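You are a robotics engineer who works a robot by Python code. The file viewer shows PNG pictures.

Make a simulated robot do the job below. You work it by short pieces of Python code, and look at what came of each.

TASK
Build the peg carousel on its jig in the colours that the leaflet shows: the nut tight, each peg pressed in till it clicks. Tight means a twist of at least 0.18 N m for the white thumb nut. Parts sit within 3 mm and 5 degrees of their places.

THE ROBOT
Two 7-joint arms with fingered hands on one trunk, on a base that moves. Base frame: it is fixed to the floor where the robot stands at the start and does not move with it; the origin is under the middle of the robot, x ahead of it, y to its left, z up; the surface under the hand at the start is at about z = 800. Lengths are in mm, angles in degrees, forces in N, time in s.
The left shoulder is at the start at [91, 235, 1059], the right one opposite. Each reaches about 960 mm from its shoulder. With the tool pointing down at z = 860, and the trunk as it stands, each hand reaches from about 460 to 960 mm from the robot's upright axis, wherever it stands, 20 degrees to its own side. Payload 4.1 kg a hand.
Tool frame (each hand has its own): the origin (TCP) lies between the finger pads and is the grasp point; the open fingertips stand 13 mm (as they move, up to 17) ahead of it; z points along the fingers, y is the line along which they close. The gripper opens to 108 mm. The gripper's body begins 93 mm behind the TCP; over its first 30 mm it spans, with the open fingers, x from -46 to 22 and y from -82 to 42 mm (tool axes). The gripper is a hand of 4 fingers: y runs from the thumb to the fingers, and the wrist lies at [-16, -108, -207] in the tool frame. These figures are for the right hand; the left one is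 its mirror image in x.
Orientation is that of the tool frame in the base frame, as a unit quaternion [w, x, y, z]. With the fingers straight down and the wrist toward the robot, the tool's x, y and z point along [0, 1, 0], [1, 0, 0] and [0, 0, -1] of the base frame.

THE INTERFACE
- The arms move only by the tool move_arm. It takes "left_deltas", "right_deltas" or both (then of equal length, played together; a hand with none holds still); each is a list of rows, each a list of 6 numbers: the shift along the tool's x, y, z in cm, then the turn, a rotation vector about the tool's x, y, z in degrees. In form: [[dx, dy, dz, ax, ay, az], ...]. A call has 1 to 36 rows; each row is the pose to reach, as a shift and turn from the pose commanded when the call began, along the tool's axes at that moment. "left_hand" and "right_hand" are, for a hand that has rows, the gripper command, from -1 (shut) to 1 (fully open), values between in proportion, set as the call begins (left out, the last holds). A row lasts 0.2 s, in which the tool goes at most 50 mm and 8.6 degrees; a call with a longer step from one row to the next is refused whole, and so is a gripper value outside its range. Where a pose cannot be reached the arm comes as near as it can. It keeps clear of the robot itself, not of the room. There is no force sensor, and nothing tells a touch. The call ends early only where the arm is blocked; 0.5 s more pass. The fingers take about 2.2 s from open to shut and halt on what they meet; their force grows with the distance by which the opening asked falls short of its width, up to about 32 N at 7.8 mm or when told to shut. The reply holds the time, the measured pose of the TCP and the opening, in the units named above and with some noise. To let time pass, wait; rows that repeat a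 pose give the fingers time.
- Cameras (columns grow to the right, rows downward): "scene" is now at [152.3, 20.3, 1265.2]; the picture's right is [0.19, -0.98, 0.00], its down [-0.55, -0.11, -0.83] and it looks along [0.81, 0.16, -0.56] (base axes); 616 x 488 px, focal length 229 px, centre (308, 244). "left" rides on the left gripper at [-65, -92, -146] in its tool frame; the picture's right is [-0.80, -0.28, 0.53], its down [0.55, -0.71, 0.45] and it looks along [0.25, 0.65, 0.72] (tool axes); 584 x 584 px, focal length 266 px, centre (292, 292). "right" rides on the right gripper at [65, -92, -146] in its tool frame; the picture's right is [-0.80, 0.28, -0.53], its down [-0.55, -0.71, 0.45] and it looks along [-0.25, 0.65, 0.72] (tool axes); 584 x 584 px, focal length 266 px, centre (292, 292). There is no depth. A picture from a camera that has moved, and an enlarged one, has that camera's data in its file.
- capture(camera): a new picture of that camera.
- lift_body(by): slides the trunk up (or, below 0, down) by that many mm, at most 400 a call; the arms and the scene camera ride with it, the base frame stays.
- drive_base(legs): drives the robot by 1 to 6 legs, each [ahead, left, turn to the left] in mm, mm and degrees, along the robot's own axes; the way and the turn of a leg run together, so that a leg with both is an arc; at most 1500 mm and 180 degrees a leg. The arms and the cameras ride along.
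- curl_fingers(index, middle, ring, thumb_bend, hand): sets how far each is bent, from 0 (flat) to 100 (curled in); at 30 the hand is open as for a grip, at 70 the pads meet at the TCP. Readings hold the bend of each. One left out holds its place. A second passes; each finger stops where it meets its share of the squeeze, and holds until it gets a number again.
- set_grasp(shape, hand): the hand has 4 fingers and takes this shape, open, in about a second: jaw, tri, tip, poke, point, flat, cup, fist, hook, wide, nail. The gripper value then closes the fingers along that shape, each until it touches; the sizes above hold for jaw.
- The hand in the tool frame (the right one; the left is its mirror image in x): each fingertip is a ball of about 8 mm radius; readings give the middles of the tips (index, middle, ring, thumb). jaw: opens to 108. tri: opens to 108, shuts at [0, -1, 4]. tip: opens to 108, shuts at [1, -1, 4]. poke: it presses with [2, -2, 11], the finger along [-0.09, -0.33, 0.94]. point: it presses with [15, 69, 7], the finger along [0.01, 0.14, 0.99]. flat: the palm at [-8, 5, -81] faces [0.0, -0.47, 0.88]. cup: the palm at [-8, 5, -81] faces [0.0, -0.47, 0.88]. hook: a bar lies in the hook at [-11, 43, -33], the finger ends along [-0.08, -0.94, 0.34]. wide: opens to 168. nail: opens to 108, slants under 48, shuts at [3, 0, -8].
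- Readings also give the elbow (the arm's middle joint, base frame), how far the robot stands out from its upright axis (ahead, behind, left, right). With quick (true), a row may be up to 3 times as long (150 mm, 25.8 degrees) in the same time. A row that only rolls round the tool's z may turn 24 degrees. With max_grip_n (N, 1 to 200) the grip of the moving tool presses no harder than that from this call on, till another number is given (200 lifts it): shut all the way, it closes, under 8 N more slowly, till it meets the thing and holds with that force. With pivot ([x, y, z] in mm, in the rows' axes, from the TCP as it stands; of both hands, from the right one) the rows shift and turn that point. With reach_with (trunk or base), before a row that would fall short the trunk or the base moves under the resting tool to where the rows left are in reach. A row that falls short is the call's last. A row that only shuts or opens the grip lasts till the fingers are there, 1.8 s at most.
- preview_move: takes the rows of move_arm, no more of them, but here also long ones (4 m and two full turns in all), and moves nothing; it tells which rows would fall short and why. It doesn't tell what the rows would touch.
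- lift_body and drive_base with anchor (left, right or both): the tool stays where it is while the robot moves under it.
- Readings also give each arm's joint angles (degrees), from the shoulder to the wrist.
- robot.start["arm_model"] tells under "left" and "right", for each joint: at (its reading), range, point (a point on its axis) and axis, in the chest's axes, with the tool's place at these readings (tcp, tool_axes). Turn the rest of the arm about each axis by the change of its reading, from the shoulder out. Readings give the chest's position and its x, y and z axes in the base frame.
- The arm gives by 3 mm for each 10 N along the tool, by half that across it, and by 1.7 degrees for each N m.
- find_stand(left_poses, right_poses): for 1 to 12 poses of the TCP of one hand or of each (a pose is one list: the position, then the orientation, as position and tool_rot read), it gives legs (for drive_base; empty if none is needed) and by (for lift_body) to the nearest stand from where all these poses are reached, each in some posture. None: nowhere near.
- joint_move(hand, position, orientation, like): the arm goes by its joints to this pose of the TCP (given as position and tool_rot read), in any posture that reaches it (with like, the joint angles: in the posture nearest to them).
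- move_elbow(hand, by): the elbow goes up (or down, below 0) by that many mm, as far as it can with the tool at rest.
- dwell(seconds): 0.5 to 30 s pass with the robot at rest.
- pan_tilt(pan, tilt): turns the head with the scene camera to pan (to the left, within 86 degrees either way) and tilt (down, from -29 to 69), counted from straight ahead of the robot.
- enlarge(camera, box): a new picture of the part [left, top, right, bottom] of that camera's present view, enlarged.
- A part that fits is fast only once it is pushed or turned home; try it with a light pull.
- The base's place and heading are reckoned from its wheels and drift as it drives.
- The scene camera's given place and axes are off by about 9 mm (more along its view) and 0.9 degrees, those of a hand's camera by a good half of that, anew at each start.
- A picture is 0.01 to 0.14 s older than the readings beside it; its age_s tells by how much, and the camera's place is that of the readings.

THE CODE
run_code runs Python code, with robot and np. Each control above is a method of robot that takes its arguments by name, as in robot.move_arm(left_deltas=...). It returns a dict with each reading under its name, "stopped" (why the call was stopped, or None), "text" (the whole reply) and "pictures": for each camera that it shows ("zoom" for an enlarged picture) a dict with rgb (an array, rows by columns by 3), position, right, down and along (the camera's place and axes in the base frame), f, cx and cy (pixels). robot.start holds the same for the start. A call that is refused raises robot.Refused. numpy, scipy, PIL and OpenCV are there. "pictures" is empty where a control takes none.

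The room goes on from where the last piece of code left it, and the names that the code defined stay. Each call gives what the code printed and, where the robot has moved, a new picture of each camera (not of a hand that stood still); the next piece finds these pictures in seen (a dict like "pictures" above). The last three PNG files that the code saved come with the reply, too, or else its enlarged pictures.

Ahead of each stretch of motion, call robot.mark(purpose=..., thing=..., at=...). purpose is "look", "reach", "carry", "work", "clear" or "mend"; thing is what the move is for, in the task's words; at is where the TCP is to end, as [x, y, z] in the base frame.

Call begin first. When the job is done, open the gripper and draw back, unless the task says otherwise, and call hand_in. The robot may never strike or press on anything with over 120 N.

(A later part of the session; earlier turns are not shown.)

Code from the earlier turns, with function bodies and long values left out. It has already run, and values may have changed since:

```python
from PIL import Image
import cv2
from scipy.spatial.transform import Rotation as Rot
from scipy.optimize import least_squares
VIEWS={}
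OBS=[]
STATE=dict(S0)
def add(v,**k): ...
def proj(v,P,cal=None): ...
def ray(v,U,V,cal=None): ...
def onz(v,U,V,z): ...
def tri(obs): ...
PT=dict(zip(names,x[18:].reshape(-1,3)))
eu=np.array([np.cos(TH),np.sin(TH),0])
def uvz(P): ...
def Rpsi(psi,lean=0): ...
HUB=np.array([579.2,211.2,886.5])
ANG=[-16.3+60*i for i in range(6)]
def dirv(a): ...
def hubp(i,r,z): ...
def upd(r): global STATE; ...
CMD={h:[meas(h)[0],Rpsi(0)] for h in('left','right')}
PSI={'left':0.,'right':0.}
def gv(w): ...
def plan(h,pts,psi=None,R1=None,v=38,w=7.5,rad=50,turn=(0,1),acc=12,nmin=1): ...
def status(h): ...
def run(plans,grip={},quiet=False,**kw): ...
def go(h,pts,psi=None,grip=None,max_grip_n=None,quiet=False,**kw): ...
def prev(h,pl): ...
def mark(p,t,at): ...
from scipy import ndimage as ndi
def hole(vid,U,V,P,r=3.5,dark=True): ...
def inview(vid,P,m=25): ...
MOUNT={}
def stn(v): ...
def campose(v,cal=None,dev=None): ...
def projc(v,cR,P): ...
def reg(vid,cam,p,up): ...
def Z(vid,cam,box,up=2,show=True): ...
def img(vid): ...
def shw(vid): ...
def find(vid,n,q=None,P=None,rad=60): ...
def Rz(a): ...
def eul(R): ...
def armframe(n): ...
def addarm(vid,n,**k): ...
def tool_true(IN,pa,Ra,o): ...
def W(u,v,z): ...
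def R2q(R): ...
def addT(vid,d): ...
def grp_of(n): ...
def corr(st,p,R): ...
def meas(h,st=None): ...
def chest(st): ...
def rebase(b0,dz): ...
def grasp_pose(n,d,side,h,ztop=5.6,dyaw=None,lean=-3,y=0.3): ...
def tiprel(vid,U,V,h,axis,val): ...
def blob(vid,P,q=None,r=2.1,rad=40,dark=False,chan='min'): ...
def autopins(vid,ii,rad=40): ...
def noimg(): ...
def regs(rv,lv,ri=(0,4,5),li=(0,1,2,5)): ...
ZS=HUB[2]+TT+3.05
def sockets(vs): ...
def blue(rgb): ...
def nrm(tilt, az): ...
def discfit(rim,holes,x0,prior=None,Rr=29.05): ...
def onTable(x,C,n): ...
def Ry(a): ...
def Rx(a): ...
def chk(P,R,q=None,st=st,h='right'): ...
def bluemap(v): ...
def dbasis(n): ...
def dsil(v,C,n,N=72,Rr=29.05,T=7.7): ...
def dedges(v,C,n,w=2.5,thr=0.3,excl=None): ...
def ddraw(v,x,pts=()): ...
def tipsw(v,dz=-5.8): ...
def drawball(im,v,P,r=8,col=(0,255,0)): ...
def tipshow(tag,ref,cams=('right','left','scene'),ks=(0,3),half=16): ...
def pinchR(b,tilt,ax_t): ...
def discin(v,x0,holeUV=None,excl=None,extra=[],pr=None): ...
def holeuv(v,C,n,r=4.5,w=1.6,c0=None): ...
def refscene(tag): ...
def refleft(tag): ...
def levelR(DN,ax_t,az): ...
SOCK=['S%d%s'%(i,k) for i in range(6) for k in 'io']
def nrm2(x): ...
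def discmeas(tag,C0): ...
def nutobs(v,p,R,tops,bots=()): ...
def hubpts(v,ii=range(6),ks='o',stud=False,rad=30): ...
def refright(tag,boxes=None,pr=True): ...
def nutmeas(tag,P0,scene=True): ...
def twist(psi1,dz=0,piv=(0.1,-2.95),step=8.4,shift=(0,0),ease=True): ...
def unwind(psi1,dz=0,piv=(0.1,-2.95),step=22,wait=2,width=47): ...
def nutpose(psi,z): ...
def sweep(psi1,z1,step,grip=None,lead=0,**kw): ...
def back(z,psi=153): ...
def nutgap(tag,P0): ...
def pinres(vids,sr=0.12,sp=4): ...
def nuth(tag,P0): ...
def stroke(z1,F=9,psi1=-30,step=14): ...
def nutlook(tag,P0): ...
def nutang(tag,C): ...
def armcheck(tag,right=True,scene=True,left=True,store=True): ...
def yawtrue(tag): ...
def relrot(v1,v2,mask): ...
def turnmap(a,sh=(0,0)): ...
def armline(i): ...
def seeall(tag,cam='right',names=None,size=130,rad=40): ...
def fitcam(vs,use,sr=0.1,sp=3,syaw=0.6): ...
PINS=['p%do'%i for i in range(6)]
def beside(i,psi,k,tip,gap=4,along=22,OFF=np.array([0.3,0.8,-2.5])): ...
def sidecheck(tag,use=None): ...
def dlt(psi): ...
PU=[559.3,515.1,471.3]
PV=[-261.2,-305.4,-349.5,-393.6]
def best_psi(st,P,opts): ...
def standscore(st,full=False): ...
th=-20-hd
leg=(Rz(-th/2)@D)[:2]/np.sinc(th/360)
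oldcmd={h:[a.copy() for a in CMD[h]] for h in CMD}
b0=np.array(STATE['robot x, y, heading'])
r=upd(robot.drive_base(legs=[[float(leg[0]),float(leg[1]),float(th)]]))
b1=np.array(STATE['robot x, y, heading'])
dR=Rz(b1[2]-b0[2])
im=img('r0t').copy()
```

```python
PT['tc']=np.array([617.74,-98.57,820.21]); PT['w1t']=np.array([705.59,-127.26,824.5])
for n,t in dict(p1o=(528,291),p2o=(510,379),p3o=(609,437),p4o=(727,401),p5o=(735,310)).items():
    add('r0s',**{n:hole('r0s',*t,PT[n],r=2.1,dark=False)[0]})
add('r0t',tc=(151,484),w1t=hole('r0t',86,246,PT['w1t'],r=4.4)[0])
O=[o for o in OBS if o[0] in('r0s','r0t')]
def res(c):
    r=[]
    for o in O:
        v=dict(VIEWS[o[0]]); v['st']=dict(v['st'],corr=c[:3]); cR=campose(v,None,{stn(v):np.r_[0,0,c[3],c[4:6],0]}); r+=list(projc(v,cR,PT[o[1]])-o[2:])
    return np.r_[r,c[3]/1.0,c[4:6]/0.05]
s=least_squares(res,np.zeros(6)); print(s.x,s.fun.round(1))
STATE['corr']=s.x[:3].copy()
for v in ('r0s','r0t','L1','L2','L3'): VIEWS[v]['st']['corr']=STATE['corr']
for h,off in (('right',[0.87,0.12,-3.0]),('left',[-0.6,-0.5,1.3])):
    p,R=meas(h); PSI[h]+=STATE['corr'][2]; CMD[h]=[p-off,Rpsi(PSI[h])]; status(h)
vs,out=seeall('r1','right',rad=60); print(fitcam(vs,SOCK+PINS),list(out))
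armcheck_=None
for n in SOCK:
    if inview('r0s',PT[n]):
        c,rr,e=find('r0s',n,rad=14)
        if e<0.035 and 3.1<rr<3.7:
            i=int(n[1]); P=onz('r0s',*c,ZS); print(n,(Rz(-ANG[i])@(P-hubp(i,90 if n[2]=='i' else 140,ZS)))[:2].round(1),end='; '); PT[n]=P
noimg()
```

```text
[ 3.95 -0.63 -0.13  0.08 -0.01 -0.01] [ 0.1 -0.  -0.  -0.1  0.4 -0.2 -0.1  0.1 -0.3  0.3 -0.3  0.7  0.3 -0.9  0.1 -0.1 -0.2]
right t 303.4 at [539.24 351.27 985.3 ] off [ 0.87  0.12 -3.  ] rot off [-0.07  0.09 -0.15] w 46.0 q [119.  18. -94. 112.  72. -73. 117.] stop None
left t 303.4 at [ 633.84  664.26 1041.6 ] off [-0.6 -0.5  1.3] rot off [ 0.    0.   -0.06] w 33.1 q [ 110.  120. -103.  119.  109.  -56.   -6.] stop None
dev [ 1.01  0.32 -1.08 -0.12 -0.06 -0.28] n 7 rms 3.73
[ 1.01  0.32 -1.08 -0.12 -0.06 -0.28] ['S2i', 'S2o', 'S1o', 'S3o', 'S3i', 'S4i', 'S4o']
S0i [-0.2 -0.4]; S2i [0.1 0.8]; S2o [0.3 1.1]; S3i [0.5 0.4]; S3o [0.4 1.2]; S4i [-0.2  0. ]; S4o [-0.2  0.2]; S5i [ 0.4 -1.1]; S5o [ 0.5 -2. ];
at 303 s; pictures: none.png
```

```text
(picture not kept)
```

```python
def onu(v,U,V,u):
    c,d=ray(v,U,V); return uvz(c+d*(u-c@eu)/(d@eu))
print('triangulated',uvz(tri([('p1b',554,391),('r0t',695,186)])),uvz(tri([('p1b',286,229),('r0t',733,206)])))
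tp=[(478,438),(540,400),(568,382),(627,345),(200,275),(275,236),(297,222),(368,184)]
Q=np.array([uvz(onz('p1b',*t,880.3)) for t in tp]); print(Q.round(1)); uc=Q[:,0].mean(); vc=Q[:,1].mean(); ht=(Q[:4,0].mean()-Q[4:,0].mean())/2; print(uc,vc,ht)
for n,t in dict(shL=(432,618),shR=(712,432),dT=(577,520),dL=(535,618),dR=(645,540),dB=(600,640),spring=(628,752),legLo=(530,1075),legLi=(590,1032),legRi=(730,917),legRo=(781,877),wL=(495,845),wR=(738,660),crot=(640,785)).items():
    print(n,(onu('p1b',*t,uc+ht)-[uc,vc,0]).round(1))
for n,t in dict(shL=(166,460),wL=(250,700),legLo=(314,955)).items(): print('far',n,(onu('p1b',*t,uc-ht)-[uc,vc,0]).round(1))
for t in [(600,1057),(660,1035),(705,995),(712,950)]: print('flange bottom',np.linalg.norm(uvz(onz('p1b',*t,820.2))[:2]-[uc,vc]).round(1))
for t in [(605,1012),(660,990),(700,950)]: print('flange top',[np.linalg.norm(uvz(onz('p1b',*t,z))[:2]-[uc,vc]).round(1) for z in (823,824,825)])
```

```text
triangulated [ 564.33 -393.74  880.39] [ 553.63 -394.18  881.4 ]
[[ 564.8 -397.1  880.3]
 [ 564.8 -394.1  880.3]
 [ 564.8 -392.7  880.3]
 [ 564.9 -389.7  880.3]
 [ 553.3 -397.3  880.3]
 [ 553.4 -394.   880.3]
 [ 553.3 -392.9  880.3]
 [ 553.4 -389.6  880.3]]
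559.0827555230333 -393.423010864488 5.740341015835384
shL [  5.7  -7.5 870.5]
shR [  5.7   7.4 870.2]
dT [  5.7  -0.  870.5]
dL [  5.7  -2.9 865.4]
dR [  5.7   3.1 865.6]
dB [  5.7   0.  860.3]
spring [  5.7   0.4 849.3]
legLo [  5.7  -8.5 826.1]
legLi [  5.7  -4.8 825.6]
legRi [  5.7   4.6 825.9]
legRo [  5.7   8.2 825.8]
wL [  5.7  -7.3 849.8]
wR [  5.7   7.2 850.3]
crot [  5.7   0.7 845.7]
far shL [ -5.7  -7.5 870.6]
far wL [ -5.7  -7.5 850.9]
far legLo [ -5.7  -8.6 826.4]
flange bottom 6.3
flange bottom 6.2
flange bottom 6.3
flange bottom 6.3
flange top [np.float64(5.1), np.float64(5.6), np.float64(6.1)]
flange top [np.float64(5.3), np.float64(5.7), np.float64(6.1)]
flange top [np.float64(5.9), np.float64(6.1), np.float64(6.3)]
at 303 s; pictures: none, as the robot has not moved
```

```python
import inspect
print(MOUNT)
print({k:np.round(v,1) for k,v in PT.items() if k[0] in 'ST' or k in('tc','w1t')})
print(ANG,HUB)
Z('n0','scene',[240,210,520,400],up=2)
Z('n1','right',[0,0,584,584],up=1)
```

```text
{'left': (array([ -64.79,  -91.81, -145.86]), array([[-0.8 ,  0.55,  0.25],
       [-0.28, -0.71,  0.65],
       [ 0.53,  0.45,  0.72]])), 'right': (array([  65.19,  -92.7 , -146.68]), array([[-0.8 , -0.55, -0.25],
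       [ 0.28, -0.71,  0.65],
       [-0.53,  0.45,  0.72]])), 'scene': (array([147.86,  18.52, 222.18]), array([[ 0.19, -0.55,  0.81],
       [-0.98, -0.11,  0.16],
       [ 0.  , -0.83, -0.56]]))}
{'T00a': array([ 600. , -122.5,  880.3]), 'T00b': array([ 610.6, -120.1,  880.3]), 'T01a': array([ 610.5, -165.5,  880.3]), 'T01b': array([ 621.1, -163.1,  880.2]), 'T02a': array([ 620.6, -208.3,  880.3]), 'T02b': array([ 631.6, -205.9,  880.2]), 'T03a': array([ 631.2, -251.2,  880.3]), 'T03b': array([ 642. , -248.4,  880.2]), 'T10a': array([ 557. , -133.1,  880.3]), 'T10b': array([ 567.6, -130.5,  880.3]), 'T11a': array([ 567.3, -175.9,  880.3]), 'T11b': array([ 578.3, -173.2,  880.3]), 'T12a': array([ 577.9, -218.8,  880.3]), 'T12b': array([ 588.7, -216.3,  880.3]), 'T13a': array([ 588.4, -261.7,  880.3]), 'T13b': array([ 599.2, -259.1,  880.2]), 'T20a': array([ 514.4, -143.6,  880.3]), 'T20b': array([ 525. , -140.9,  880.3]), 'T21a': array([ 524.8, -186.4,  880.3]), 'T21b': array([ 535.8, -183.7,  880.2]), 'T22a': array([ 535.1, -229.1,  880.3]), 'T22b': array([ 546.2, -226.6,  880.2]), 'T23a': array([ 545.5, -272.1,  880.3]), 'T23b': array([ 556.7, -269.6,  880.3]), 'S0i': array([667.3, 184.4, 901.7]), 'S0o': array([715.7, 169.9, 901.7]), 'S1i': array([648.4, 271.8, 901.7]), 'S1o': array([685.4, 305.5, 901.7]), 'S2i': array([561.4, 299.5, 901.7]), 'S2o': array([550.3, 348.4, 901.7]), 'S3i': array([495.4, 238.4, 901.7]), 'S3o': array([447.5, 252.7, 901.7]), 'S4i': array([515.6, 150.9, 901.7]), 'S4o': array([478.9, 117. , 901.7]), 'S5i': array([600.4, 123.2, 901.7]), 'S5o': array([610.3,  74.1, 901.7]), 'tc': array([617.7, -98.6, 820.2]), 'w1t': array([ 705.6, -127.3,  824.5])}
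[np.float64(-17.457298572460303), np.float64(42.5427014275397), np.float64(102.5427014275397), np.float64(162.54270142753967), np.float64(222.54270142753967), np.float64(282.5427014275397)] [581.79 211.69 887.13]
at 303 s; pictures: n0.png, n1.png
```

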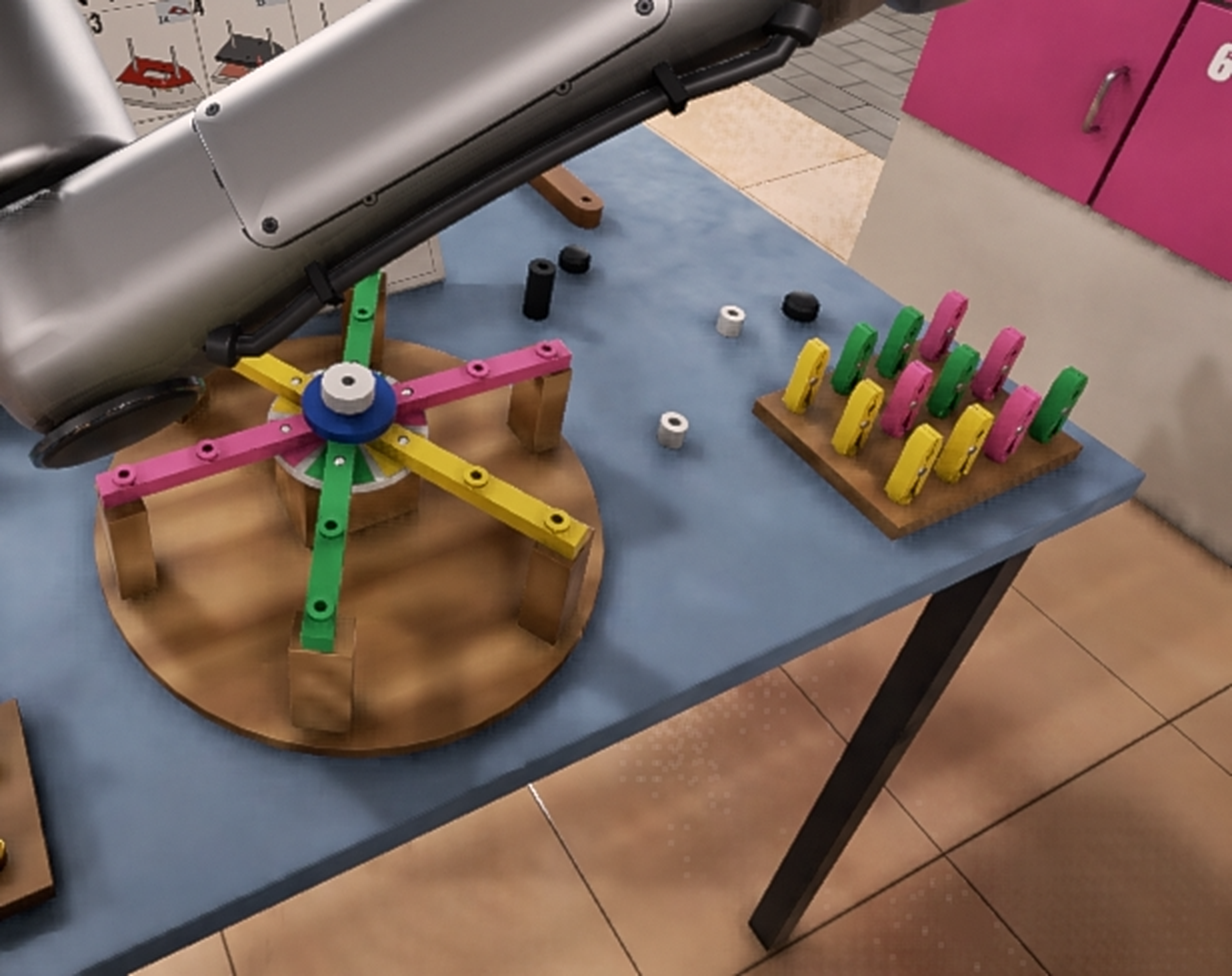

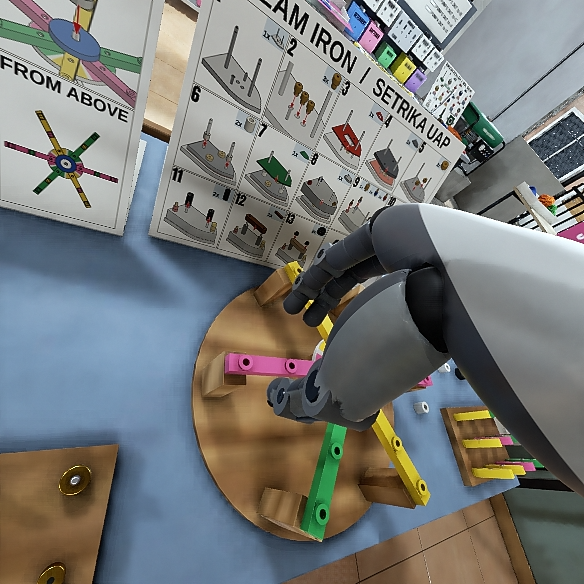

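```python
Z('n2','right',[0,110,130,240],up=2)
shw('p1a'); shw('p1b')
print([k for k in VIEWS][:60])
print(STATE['right_fingertips'],STATE['right_bend'],STATE['right_joint angles'])
```

```text
['s_jig', 's_r', 's_l', 'r_peg', 'r_r', 'l_hub', 'l_l', 'l_r', 'r_jig', 'scene0', 'left0', 'right0', 's_leaf', 's_pegs', 'r_leaf', 'l1_a', 'l1_b', 's1_hand', 'l1_c', 'l2_a', 'l2_b', 'l2_c', 's3', 'l3_a', 'l3_b', 'l4_a', 'l4_b', 's4', 'l5_a', 'l6_a', 's6', 'l6_b', 'l7_a', 's7', 'r7', 'l7_b', 'l8_a', 's8', 'l9_a', 'l10_a', 'l10_g', 'l11_a', 's11', 's12', 'l13_a', 's13', 'l14_a', 'l15_a', 's15', 'l15_b', 's16', 's17', 'r18_peg', 'r18_a', 'r18_h', 'r19_a', 's19_a', 'r20_a', 's20', 'r21_a']
[[9.2, 30.4, 4.8], [-8.9, 30.7, 3.7], [-26.3, -7.8, -59.8], [-2.7, -31.3, 2.4]] [53.0, 53.0, 95.0, 53.0] [119.2, 17.9, -93.8, 112.5, 72.1, -72.9, 117.2]
at 303 s; pictures: n2.png, p1a.png, p1b.png
```

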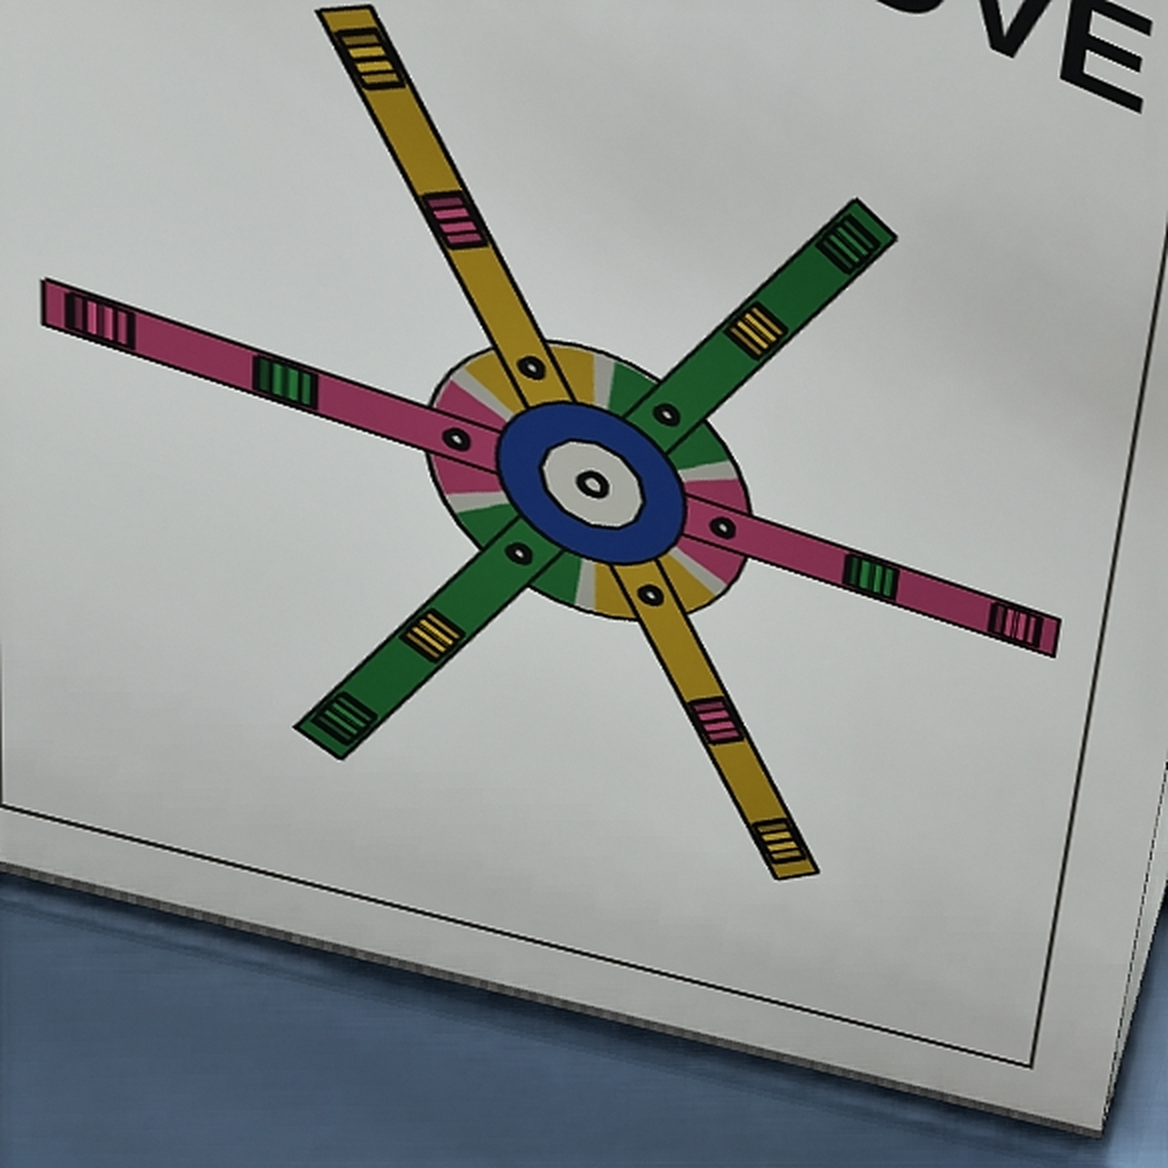

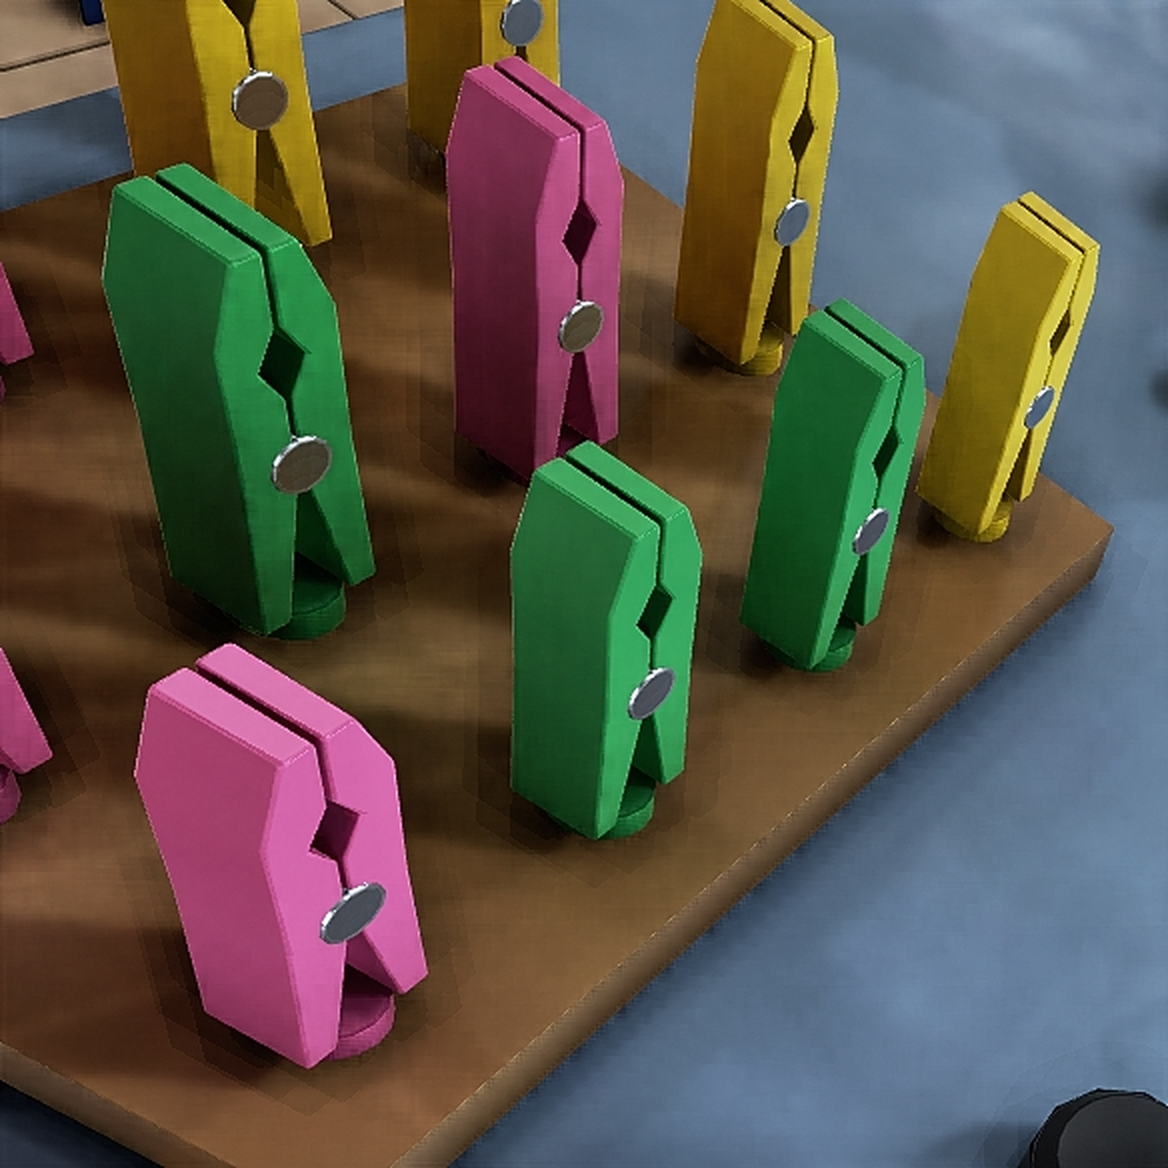

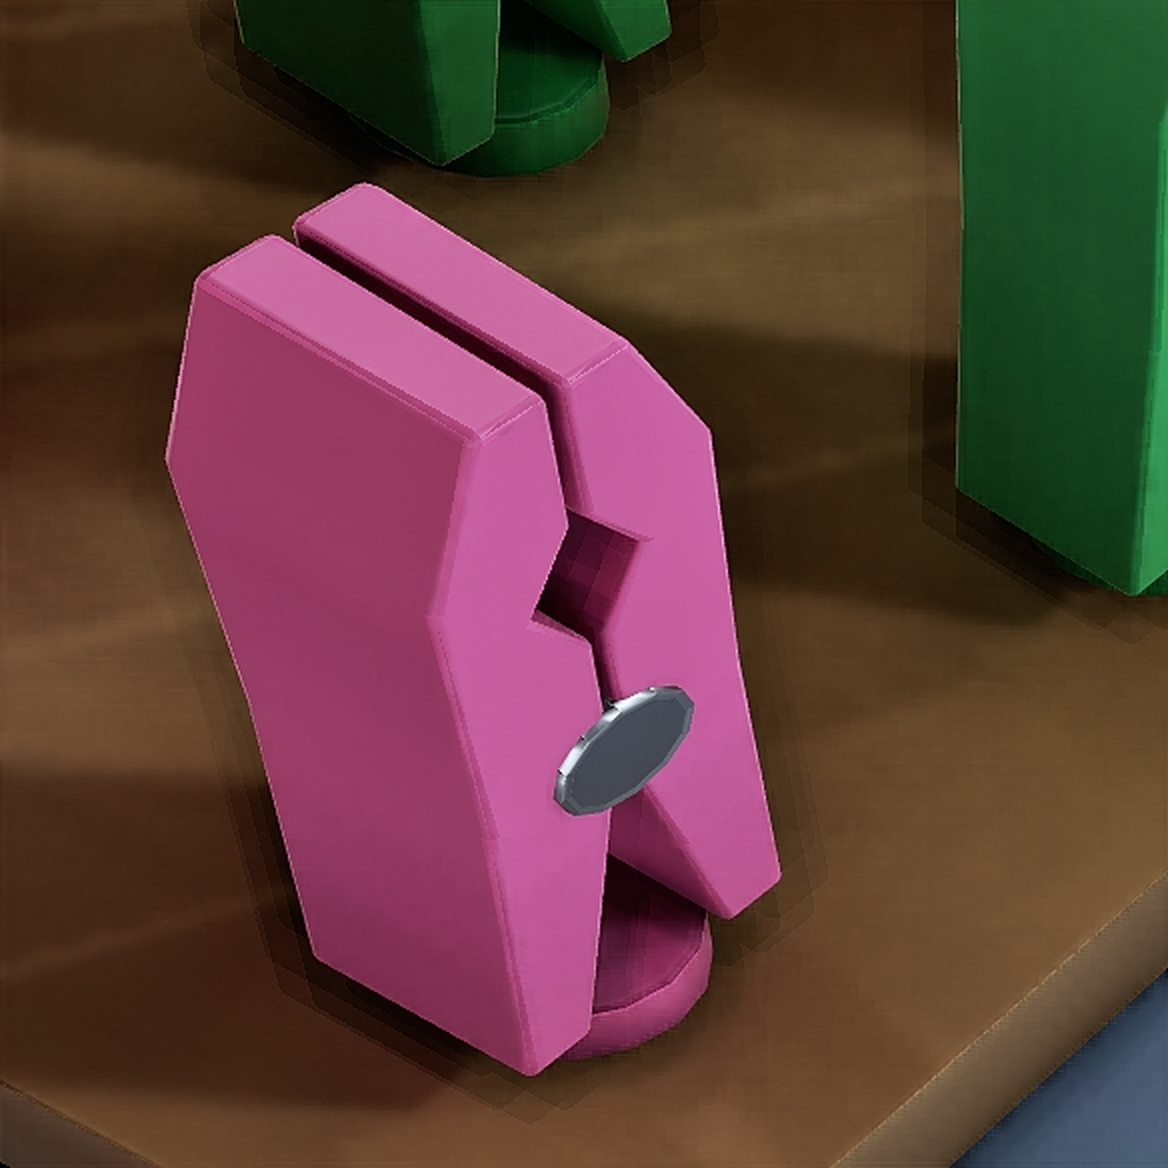

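```python
from matplotlib.path import Path as _P
```

```text
Traceback (most recent call last):
  File "code172", line 2, in <module>
    from matplotlib.path import Path as _P
ModuleNotFoundError: No module named 'matplotlib'
at 303 s; pictures: none, as the robot has not moved
```

```python
# peg frame: origin at the flange's underside, x wide, y thin, z up
PM=dict(t=5.74,top=60.1,tw=3.75,sw=7.5,sz=50.2,ww=7.3,wz=29.8,lo=8.5,li=4.7,lz=5.8,cz=25.8,g=0.65,d0=40.1,d1=45.3,d2=50.3,dw=3.0,fr=6.3,fz=5.3,sr=3.0,sl=10.0)
def prof(m): return np.array([(m['g'],m['top']),(m['tw'],m['top']),(m['sw'],m['sz']),(m['ww'],m['wz']),(m['lo'],m['lz']),(m['li'],m['lz']),(m['g'],m['cz']),(m['g'],m['d0']),(m['dw'],m['d1']),(m['g'],m['d2'])])
def inpoly(x,z,poly):
    ins=np.zeros(x.shape,bool)
    for (x1,z1),(x2,z2) in zip(poly,np.roll(poly,-1,0)):
        if z1!=z2: ins^=((z1>z)!=(z2>z))&(x<(x2-x1)*(z-z1)/(z2-z1)+x1)
    return ins
def inside(Q,m,e=0.15):
    x,y,z=Q[...,0],Q[...,1],Q[...,2]; r=np.hypot(x,y)
    a=inpoly(np.abs(x)+e*0.999,z,prof(m))&inpoly(np.abs(x)-e,z,prof(m))&(np.abs(y)<m['t']-e)&(z<m['top']-e)&(z>m['lz']+e)
    return a|((r<m['fr']-e)&(z>e)&(z<m['fz']-e))|((r<m['sr']-e)&(z<e)&(z>-m['sl']+e))|((np.hypot(x,z-29.3)<3.9)&(np.abs(y)<m['t']+1.0))
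def ctrl(m,c,stem=False,n=None):
    """control points and directions; c camera in the peg frame"""
    pr=prof(m); P=[];D=[];K=[]
    for s in(-1,1):
        for i in range(len(pr)):
            a,b=pr[i],pr[(i+1)%len(pr)]
            if i in(6,9): continue
            k=[3,6,10,12,3,10,0,3,3,0][i]
            for sy in(-1,1):
                if sy*c[1]<m['t'] and i in(5,7,8): continue
                for t in (np.arange(k)+1)/(k+1):
                    q=a+(b-a)*t; P.append([s*q[0],sy*m['t'],q[1]]); D.append([s*(b-a)[0],0,(b-a)[1]]); K.append('f%d'%i)
        for i in(0,1,2,4):
            for t in np.linspace(-.75,.75,6): P.append([s*pr[i][0],t*m['t'],pr[i][1]]); D.append([0,1,0]); K.append('e%d'%i)
    a0=np.arctan2(c[1],c[0])
    for a in a0+np.radians(np.linspace(-80,80,17)):
        P.append([m['fr']*np.cos(a),m['fr']*np.sin(a),0]); D.append([-np.sin(a),np.cos(a),0]); K.append('fl')
        if stem: P.append([m['sr']*np.cos(a),m['sr']*np.sin(a),-m['sl']]); D.append([-np.sin(a),np.cos(a),0]); K.append('sb')
    if stem:
        for a in(a0-np.pi/2,a0+np.pi/2):
            for z in np.linspace(-m['sl']+1,-1,8): P.append([m['sr']*np.cos(a),m['sr']*np.sin(a),z]); D.append([0,0,1]); K.append('ss')
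    P=np.array(P,float);D=np.array(D,float); D/=np.linalg.norm(D,axis=1)[:,None]
    return P,D,np.array(K)
def visib(P,c,m):
    d=c-P; d/=np.linalg.norm(d,axis=1)[:,None]; ts=np.r_[np.arange(0.4,6,0.3),np.arange(6,70,0.8)]
    return ~inside(P[:,None]+d[:,None]*ts[None,:,None],m).any(1)
HUE=dict(Y=50,G=142,P=328)
def colmask(rgb,col):
    h=cv2.cvtColor(rgb.astype(np.float32)/255,cv2.COLOR_RGB2HSV); dh=np.abs((h[...,0]-HUE[col]+180)%360-180)
    return (dh<(11 if col=='Y' else 25))&(h[...,1]>(0.62 if col=='Y' else 0.33))&(h[...,2]>0.12)
def edges(vid,p,R,col,rng,m,stem=False,skip=()):
    v=VIEWS[vid]; up=v['up']; cR=campose(v); c=R.T@(cR[0]-p); P,D,K=ctrl(m,c,stem); ok=visib(P,c,m)&~np.isin(K,skip)
    if 'sm' not in v: v['sm']=cv2.GaussianBlur(v['rgb'].astype(np.float32),(0,0),0.8)
    q=projc(v,cR,p+P@R.T); t=projc(v,cR,p+(P+0.1*D)@R.T)-q; t/=np.linalg.norm(t,axis=1)[:,None]+1e-9; n=np.c_[-t[:,1],t[:,0]]
    H,Wd=v['rgb'].shape[:2]; sc=v['f']/np.linalg.norm(c); r=rng*sc/up; s=np.arange(-r-3,r+3.01,0.25)
    ok&=(q[:,0]/up>r+4)&(q[:,0]/up<Wd-r-4)&(q[:,1]/up>r+4)&(q[:,1]/up<H-r-4)
    out=[]
    for i in np.where(ok)[0]:
        xy=q[i]/up-.5+s[:,None,None]*n[i]+np.array([-1.5,0,1.5])[None,:,None]*t[i]
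        pr=np.stack([ndi.map_coordinates(v['sm'][...,k],[xy[...,1],xy[...,0]],order=1,mode='nearest').mean(1) for k in range(3)],-1)
        g=np.linalg.norm(np.gradient(pr,axis=0),axis=1)*4; cm=colmask(pr[None],col)[0]
        w=g*np.exp(-0.5*(s/(0.7*r+0.5))**2); w[:12]=0; w[-12:]=0; k=int(w.argmax())
        while 12<k<len(s)-13 and max(g[k-1],g[k+1])>g[k]: k+=1 if g[k+1]>g[k-1] else -1
        if g[k]<3.5 or k<=12 or k>=len(s)-13 or not(cm[k-10] or cm[k+10]): continue
        ww=np.clip(g[k-6:k+7]-0.5*g[k],0,None); out.append((i,q[i]+n[i]*up*(s[k-6:k+7]@ww)/ww.sum(),n[i],sc))
    return dict(vid=vid,c=c,cR=cR,stem=stem,i=np.array([o[0] for o in out],int),q=np.array([o[1] for o in out]).reshape(-1,2),n=np.array([o[2] for o in out]).reshape(-1,2),sc=sc,P=P,K=K)
def pegfit(vids,p0,R0,col,rngs=(2.5,1.5,0.8,0.5),sp=(5,5,5),sr=(5,5,5),m=None,stem=False,skip=(),free=(),quiet=False,sig=0.15):
    m=dict(m or PM); x=np.zeros(6+len(free)); m0=dict(m)
    def un(x): return p0+R0@x[:3],R0@Rot.from_rotvec(np.radians(x[3:6])).as_matrix(),{**m0,**{k:m0[k]+a for k,a in zip(free,x[6:])}}
    for rng in rngs:
        p,R,m=un(x); E=[edges(v,p,R,col,rng,m,stem,skip) for v in vids]; E=[e for e in E if len(e['i'])]
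        def res(x):
            p,R,m=un(x); o=[]
            for e in E:
                P=(ctrl(m,e['c'],stem)[0] if free else e['P'])[e['i']]
                o.append(((projc(VIEWS[e['vid']],e['cR'],p+P@R.T)-e['q'])*e['n']).sum(1)/e['sc']/(sig if VIEWS[e['vid']]['cam']!='scene' else 4*sig))
            return np.r_[np.concatenate(o),x[:3]/np.array(sp),x[3:6]/np.array(sr),x[6:]/1.0]
        s=least_squares(res,x,loss='cauchy',f_scale=max(1,rng*1.5)); x=s.x
    p,R,m=un(x); n=sum(len(e['i']) for e in E)
    if not quiet: print('pegfit n',[len(e['i']) for e in E],'med %.2f'%(np.median(np.abs(s.fun[:n]))*sig),'dx',x[:6].round(2),'sd',np.sqrt(np.diag(np.linalg.inv(s.jac.T@s.jac)))[:6].round(2),{k:round(m[k],2) for k in free})
    global LASTE; LASTE=E
    return (p,R,m) if free else (p,R)
def pegdraw(vid,p,R,m=None,stem=False,im=None,name=None,pts=True):
    m=m or PM; im=img(vid) if im is None else im; v=VIEWS[vid]; c=R.T@(campose(v)[0]-p); P,D,K=ctrl(m,c,stem); ok=visib(P,c,m)
    for a,b in zip(proj(v,p+(P-0.4*D)[ok]@R.T),proj(v,p+(P+0.4*D)[ok]@R.T)): cv2.line(im,tuple(np.round(a*8).astype(int).tolist()),tuple(np.round(b*8).astype(int).tolist()),(0,255,255),1,cv2.LINE_AA,3)
    if pts:
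        for e in LASTE:
            if e['vid']==vid:
                for q in e['q']: cv2.circle(im,tuple(np.round(q*8).astype(int).tolist()),12,(255,0,0),-1,cv2.LINE_AA,3)
    Image.fromarray(im).save((name or vid)+'.png'); return im
PC={(r,c):np.r_[((PT['T%d%da'%(r,c)]+PT['T%d%db'%(r,c)])/2)[:2],820.2] for r in range(3) for c in range(4)}
COL=['YGGP','YPGP','YYPG']
def Rpeg(psi): return Rz(psi-90)     # thin direction along psi
p,R=pegfit(['p1b'],PC[0,3],Rpeg(13.7),'P')
p,R,m=pegfit(['p1b'],p,R,'P',free=['t','tw','sw','sz','ww','lo','li','lz','cz','g','d0','d1','d2','dw','fr'],rngs=(0.8,0.5),sp=(.3,.3,.3))
pegdraw('p1b',p,R,m)
for rc in [(0,2),(1,2),(1,1),(0,1)]: pegfit(['p1a'],PC[rc],Rpeg(13.7),COL[rc[0]][rc[1]],rngs=(1.5,0.8,0.5))
```

```text
pegfit n [170] med 0.10 dx [ 0.33  0.02  0.96 -0.11 -0.01 -0.39] sd [0.09 0.1  0.26 0.08 0.07 0.14] {}
pegfit n [170] med 0.06 dx [-0.06 -0.09 -0.02 -0.07  0.05  0.02] sd [0.12 0.14 0.27 0.12 0.1  0.18] {'t': np.float64(5.73), 'tw': np.float64(3.86), 'sw': np.float64(7.41), 'sz': np.float64(50.19), 'ww': np.float64(7.44), 'lo': np.float64(8.38), 'li': np.float64(5.01), 'lz': np.float64(5.11), 'cz': np.float64(25.84), 'g': np.float64(0.54), 'd0': np.float64(40.61), 'd1': np.float64(45.07), 'd2': np.float64(49.75), 'dw': np.float64(3.02), 'fr': np.float64(6.33)}
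pegfit n [174] med 0.11 dx [ 0.83  0.42  1.46 -0.17  0.24  0.38] sd [0.19 0.13 0.34 0.11 0.12 0.18] {}
pegfit n [142] med 0.10 dx [ 0.64  0.57  1.51 -0.58  0.45  0.85] sd [0.18 0.17 0.29 0.11 0.1  0.16] {}
pegfit n [153] med 0.10 dx [ 1.76  1.21  1.64 -0.2   0.36  0.52] sd [0.22 0.17 0.29 0.13 0.15 0.17] {}
pegfit n [171] med 0.07 dx [ 0.95  0.18  0.85 -0.08  0.17  0.33] sd [0.23 0.12 0.31 0.1  0.17 0.16] {}
at 303 s; pictures: p1b.png
```

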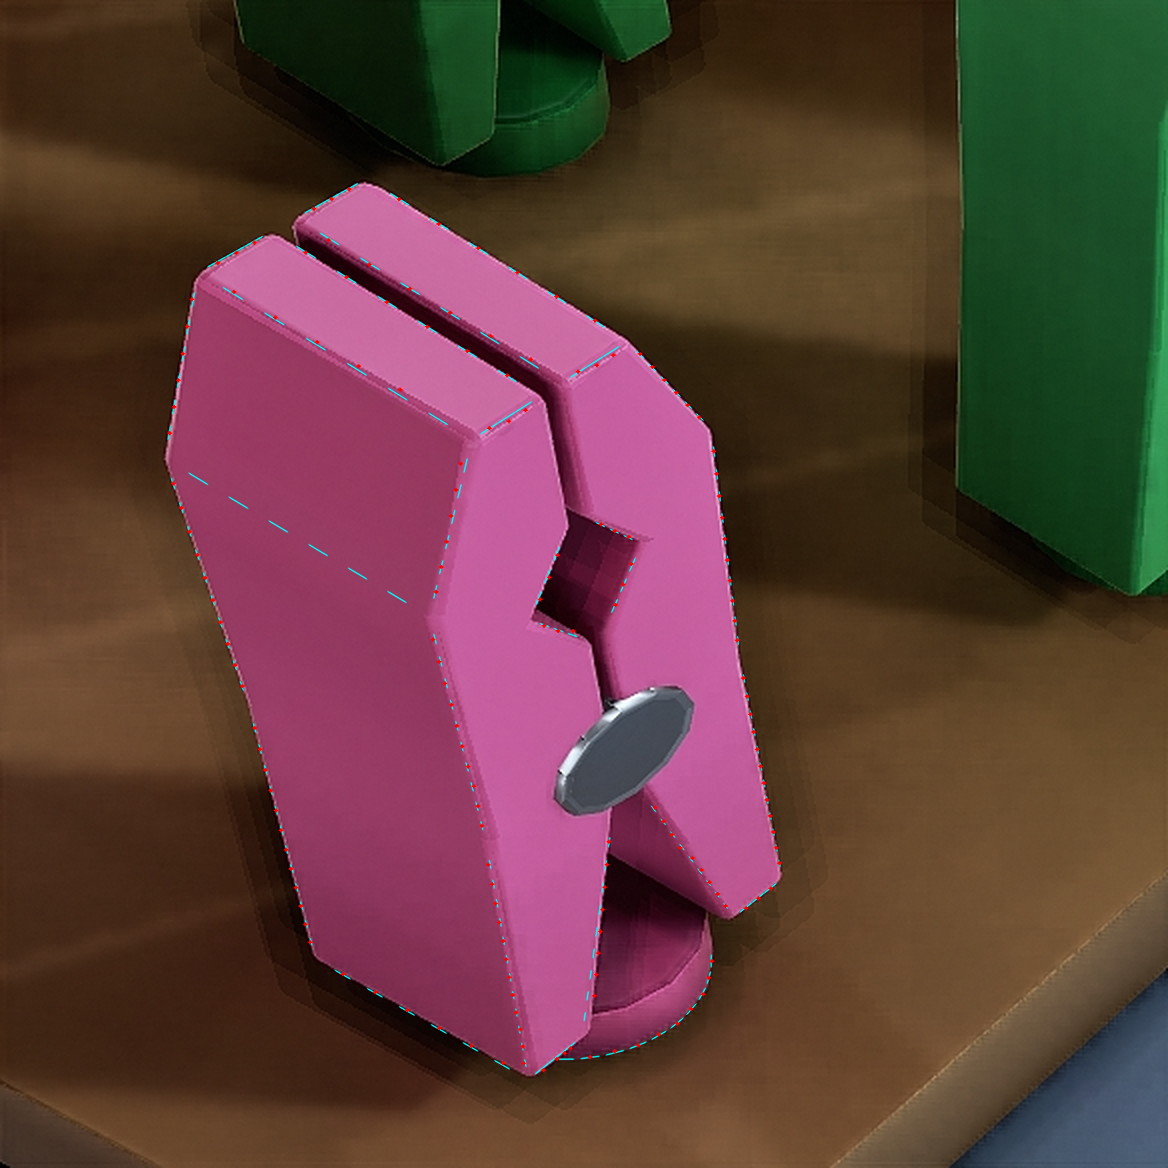

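```python
fr=['t','top','tw','sw','sz','ww','lo','li','lz','cz','g','d0','d1','d2','dw','fr']; MS=[]
for v,rc in [('p1b',(0,3)),('p1a',(0,3)),('p1a',(0,2)),('p1a',(1,2)),('p1a',(1,1)),('p1a',(0,1)),('p1a',(0,0)),('p1a',(1,0))]:
    p,R,m=pegfit([v],PC[rc],Rpeg(13.7),COL[rc[0]][rc[1]],rngs=(1.0,0.6,0.5),free=fr,sp=(.15,.15,.02),sr=(.3,.3,.5),quiet=True); MS.append([m[k] for k in fr]); print(rc,(p-PC[rc]).round(2))
MS=np.array(MS); print(dict(zip(fr,np.median(MS,0).round(2).tolist()))); print(MS.std(0).round(2))
PM.update(dict(zip(fr,np.median(MS,0).round(2).tolist())))
for rc in [(0,3),(0,2),(1,2),(1,1),(0,1),(0,0)]: pegfit(['p1a'],PC[rc],Rpeg(13.7),COL[rc[0]][rc[1]],rngs=(1.5,0.8,0.5))
G=PC[0,1]+2.5*dirv(13.7); G[2]=902
pl=plan('right',[[G[0]-25,G[1]+110,985],[G[0],G[1],935],G],13.7,v=45,rad=70); prev('right',pl)
```

```text
(0, 3) [-0.51 -0.06  0.  ]
(0, 3) [-0.45 -0.03  0.  ]
(0, 2) [-0.15 -0.06  0.  ]
(1, 2) [-0.14  0.04  0.  ]
(1, 1) [ 0.   -0.23 -0.  ]
(0, 1) [-0.27 -0.13 -0.  ]
(0, 0) [-0.24 -0.31 -0.  ]
(1, 0) [-0.   -0.19 -0.  ]
{'t': 5.81, 'top': 59.87, 'tw': 3.87, 'sw': 7.47, 'sz': 50.0, 'ww': 7.35, 'lo': 8.37, 'li': 4.69, 'lz': 5.1, 'cz': 27.51, 'g': 0.5, 'd0': 40.22, 'd1': 44.99, 'd2': 49.92, 'dw': 2.95, 'fr': 6.35}
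[0.04 0.08 0.06 0.06 0.2  0.06 0.05 0.06 0.1  0.55 0.04 0.14 0.28 0.23 0.1  0.08]
pegfit n [168] med 0.06 dx [ 0.23 -0.14  0.84 -0.11 -0.05 -0.61] sd [0.07 0.09 0.22 0.07 0.06 0.12] {}
pegfit n [168] med 0.05 dx [ 0.08 -0.13  0.25  0.06 -0.07 -0.04] sd [0.16 0.11 0.3  0.08 0.09 0.14] {}
pegfit n [148] med 0.05 dx [-0.   -0.06  0.4  -0.07  0.09  0.16] sd [0.15 0.14 0.24 0.1  0.08 0.15] {}
pegfit n [153] med 0.05 dx [ 0.67  0.32  0.66 -0.05  0.17  0.18] sd [0.19 0.15 0.24 0.09 0.11 0.14] {}
pegfit n [170] med 0.04 dx [-0.21 -0.47 -0.36  0.09 -0.23  0.03] sd [0.2  0.1  0.27 0.07 0.12 0.14] {}
pegfit n [147] med 0.04 dx [ 0.16 -0.35 -0.16 -0.02  0.04 -0.19] sd [0.3  0.12 0.33 0.09 0.17 0.16] {}
17 rows; every row is in reach
right fingertips at the last pose, as now bent (base frame): [[641.0, -144.0, 896.0], [646.0, -162.0, 897.0], [612.0, -188.0, 961.0], [584.0, -171.0, 898.0]]
at 303 s; pictures: scene
```

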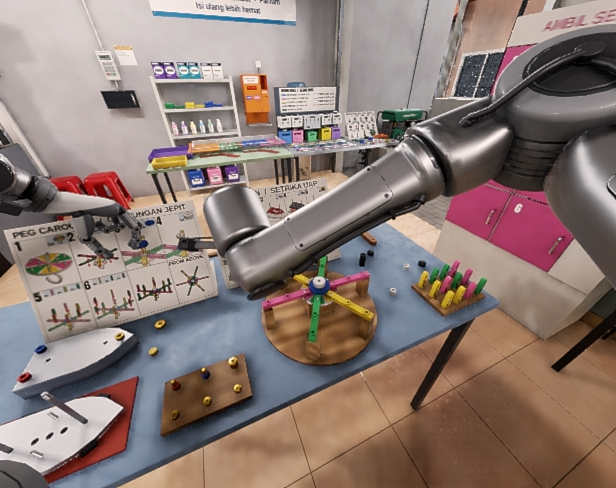

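```python
mark('reach','green peg for the inner socket of a pink arm',G)
run({'right':pl},{'right':gv(25)})
print(STATE['right_fingertips'])
p=robot.capture(camera='right')['pictures']['right']; reg('g1','right',p,1)
q=proj('g1',PC[0,1]+[0,0,30]); print(q)
Z('g1a','right',[q[0]-110,q[1]-110,q[0]+110,q[1]+110])
Z('g1s','scene',[405,225,508,307])
```

```text
right t 307.2 at [ 616.49 -163.4   898.9 ] off [-1.74  0.3  -3.1 ] rot off [ 0.07  0.09 -0.11] w 25.0 q [  96.   63. -107.   94.   94.  -28.   18.] stop None
[[9.2, 20.3, 3.7], [-9.5, 19.8, 3.2], [-26.3, -7.8, -59.8], [-1.0, -21.0, 3.6]]
[258.26 364.55]
at 307 s; pictures: scene, right, g1a.png, g1s.png
```

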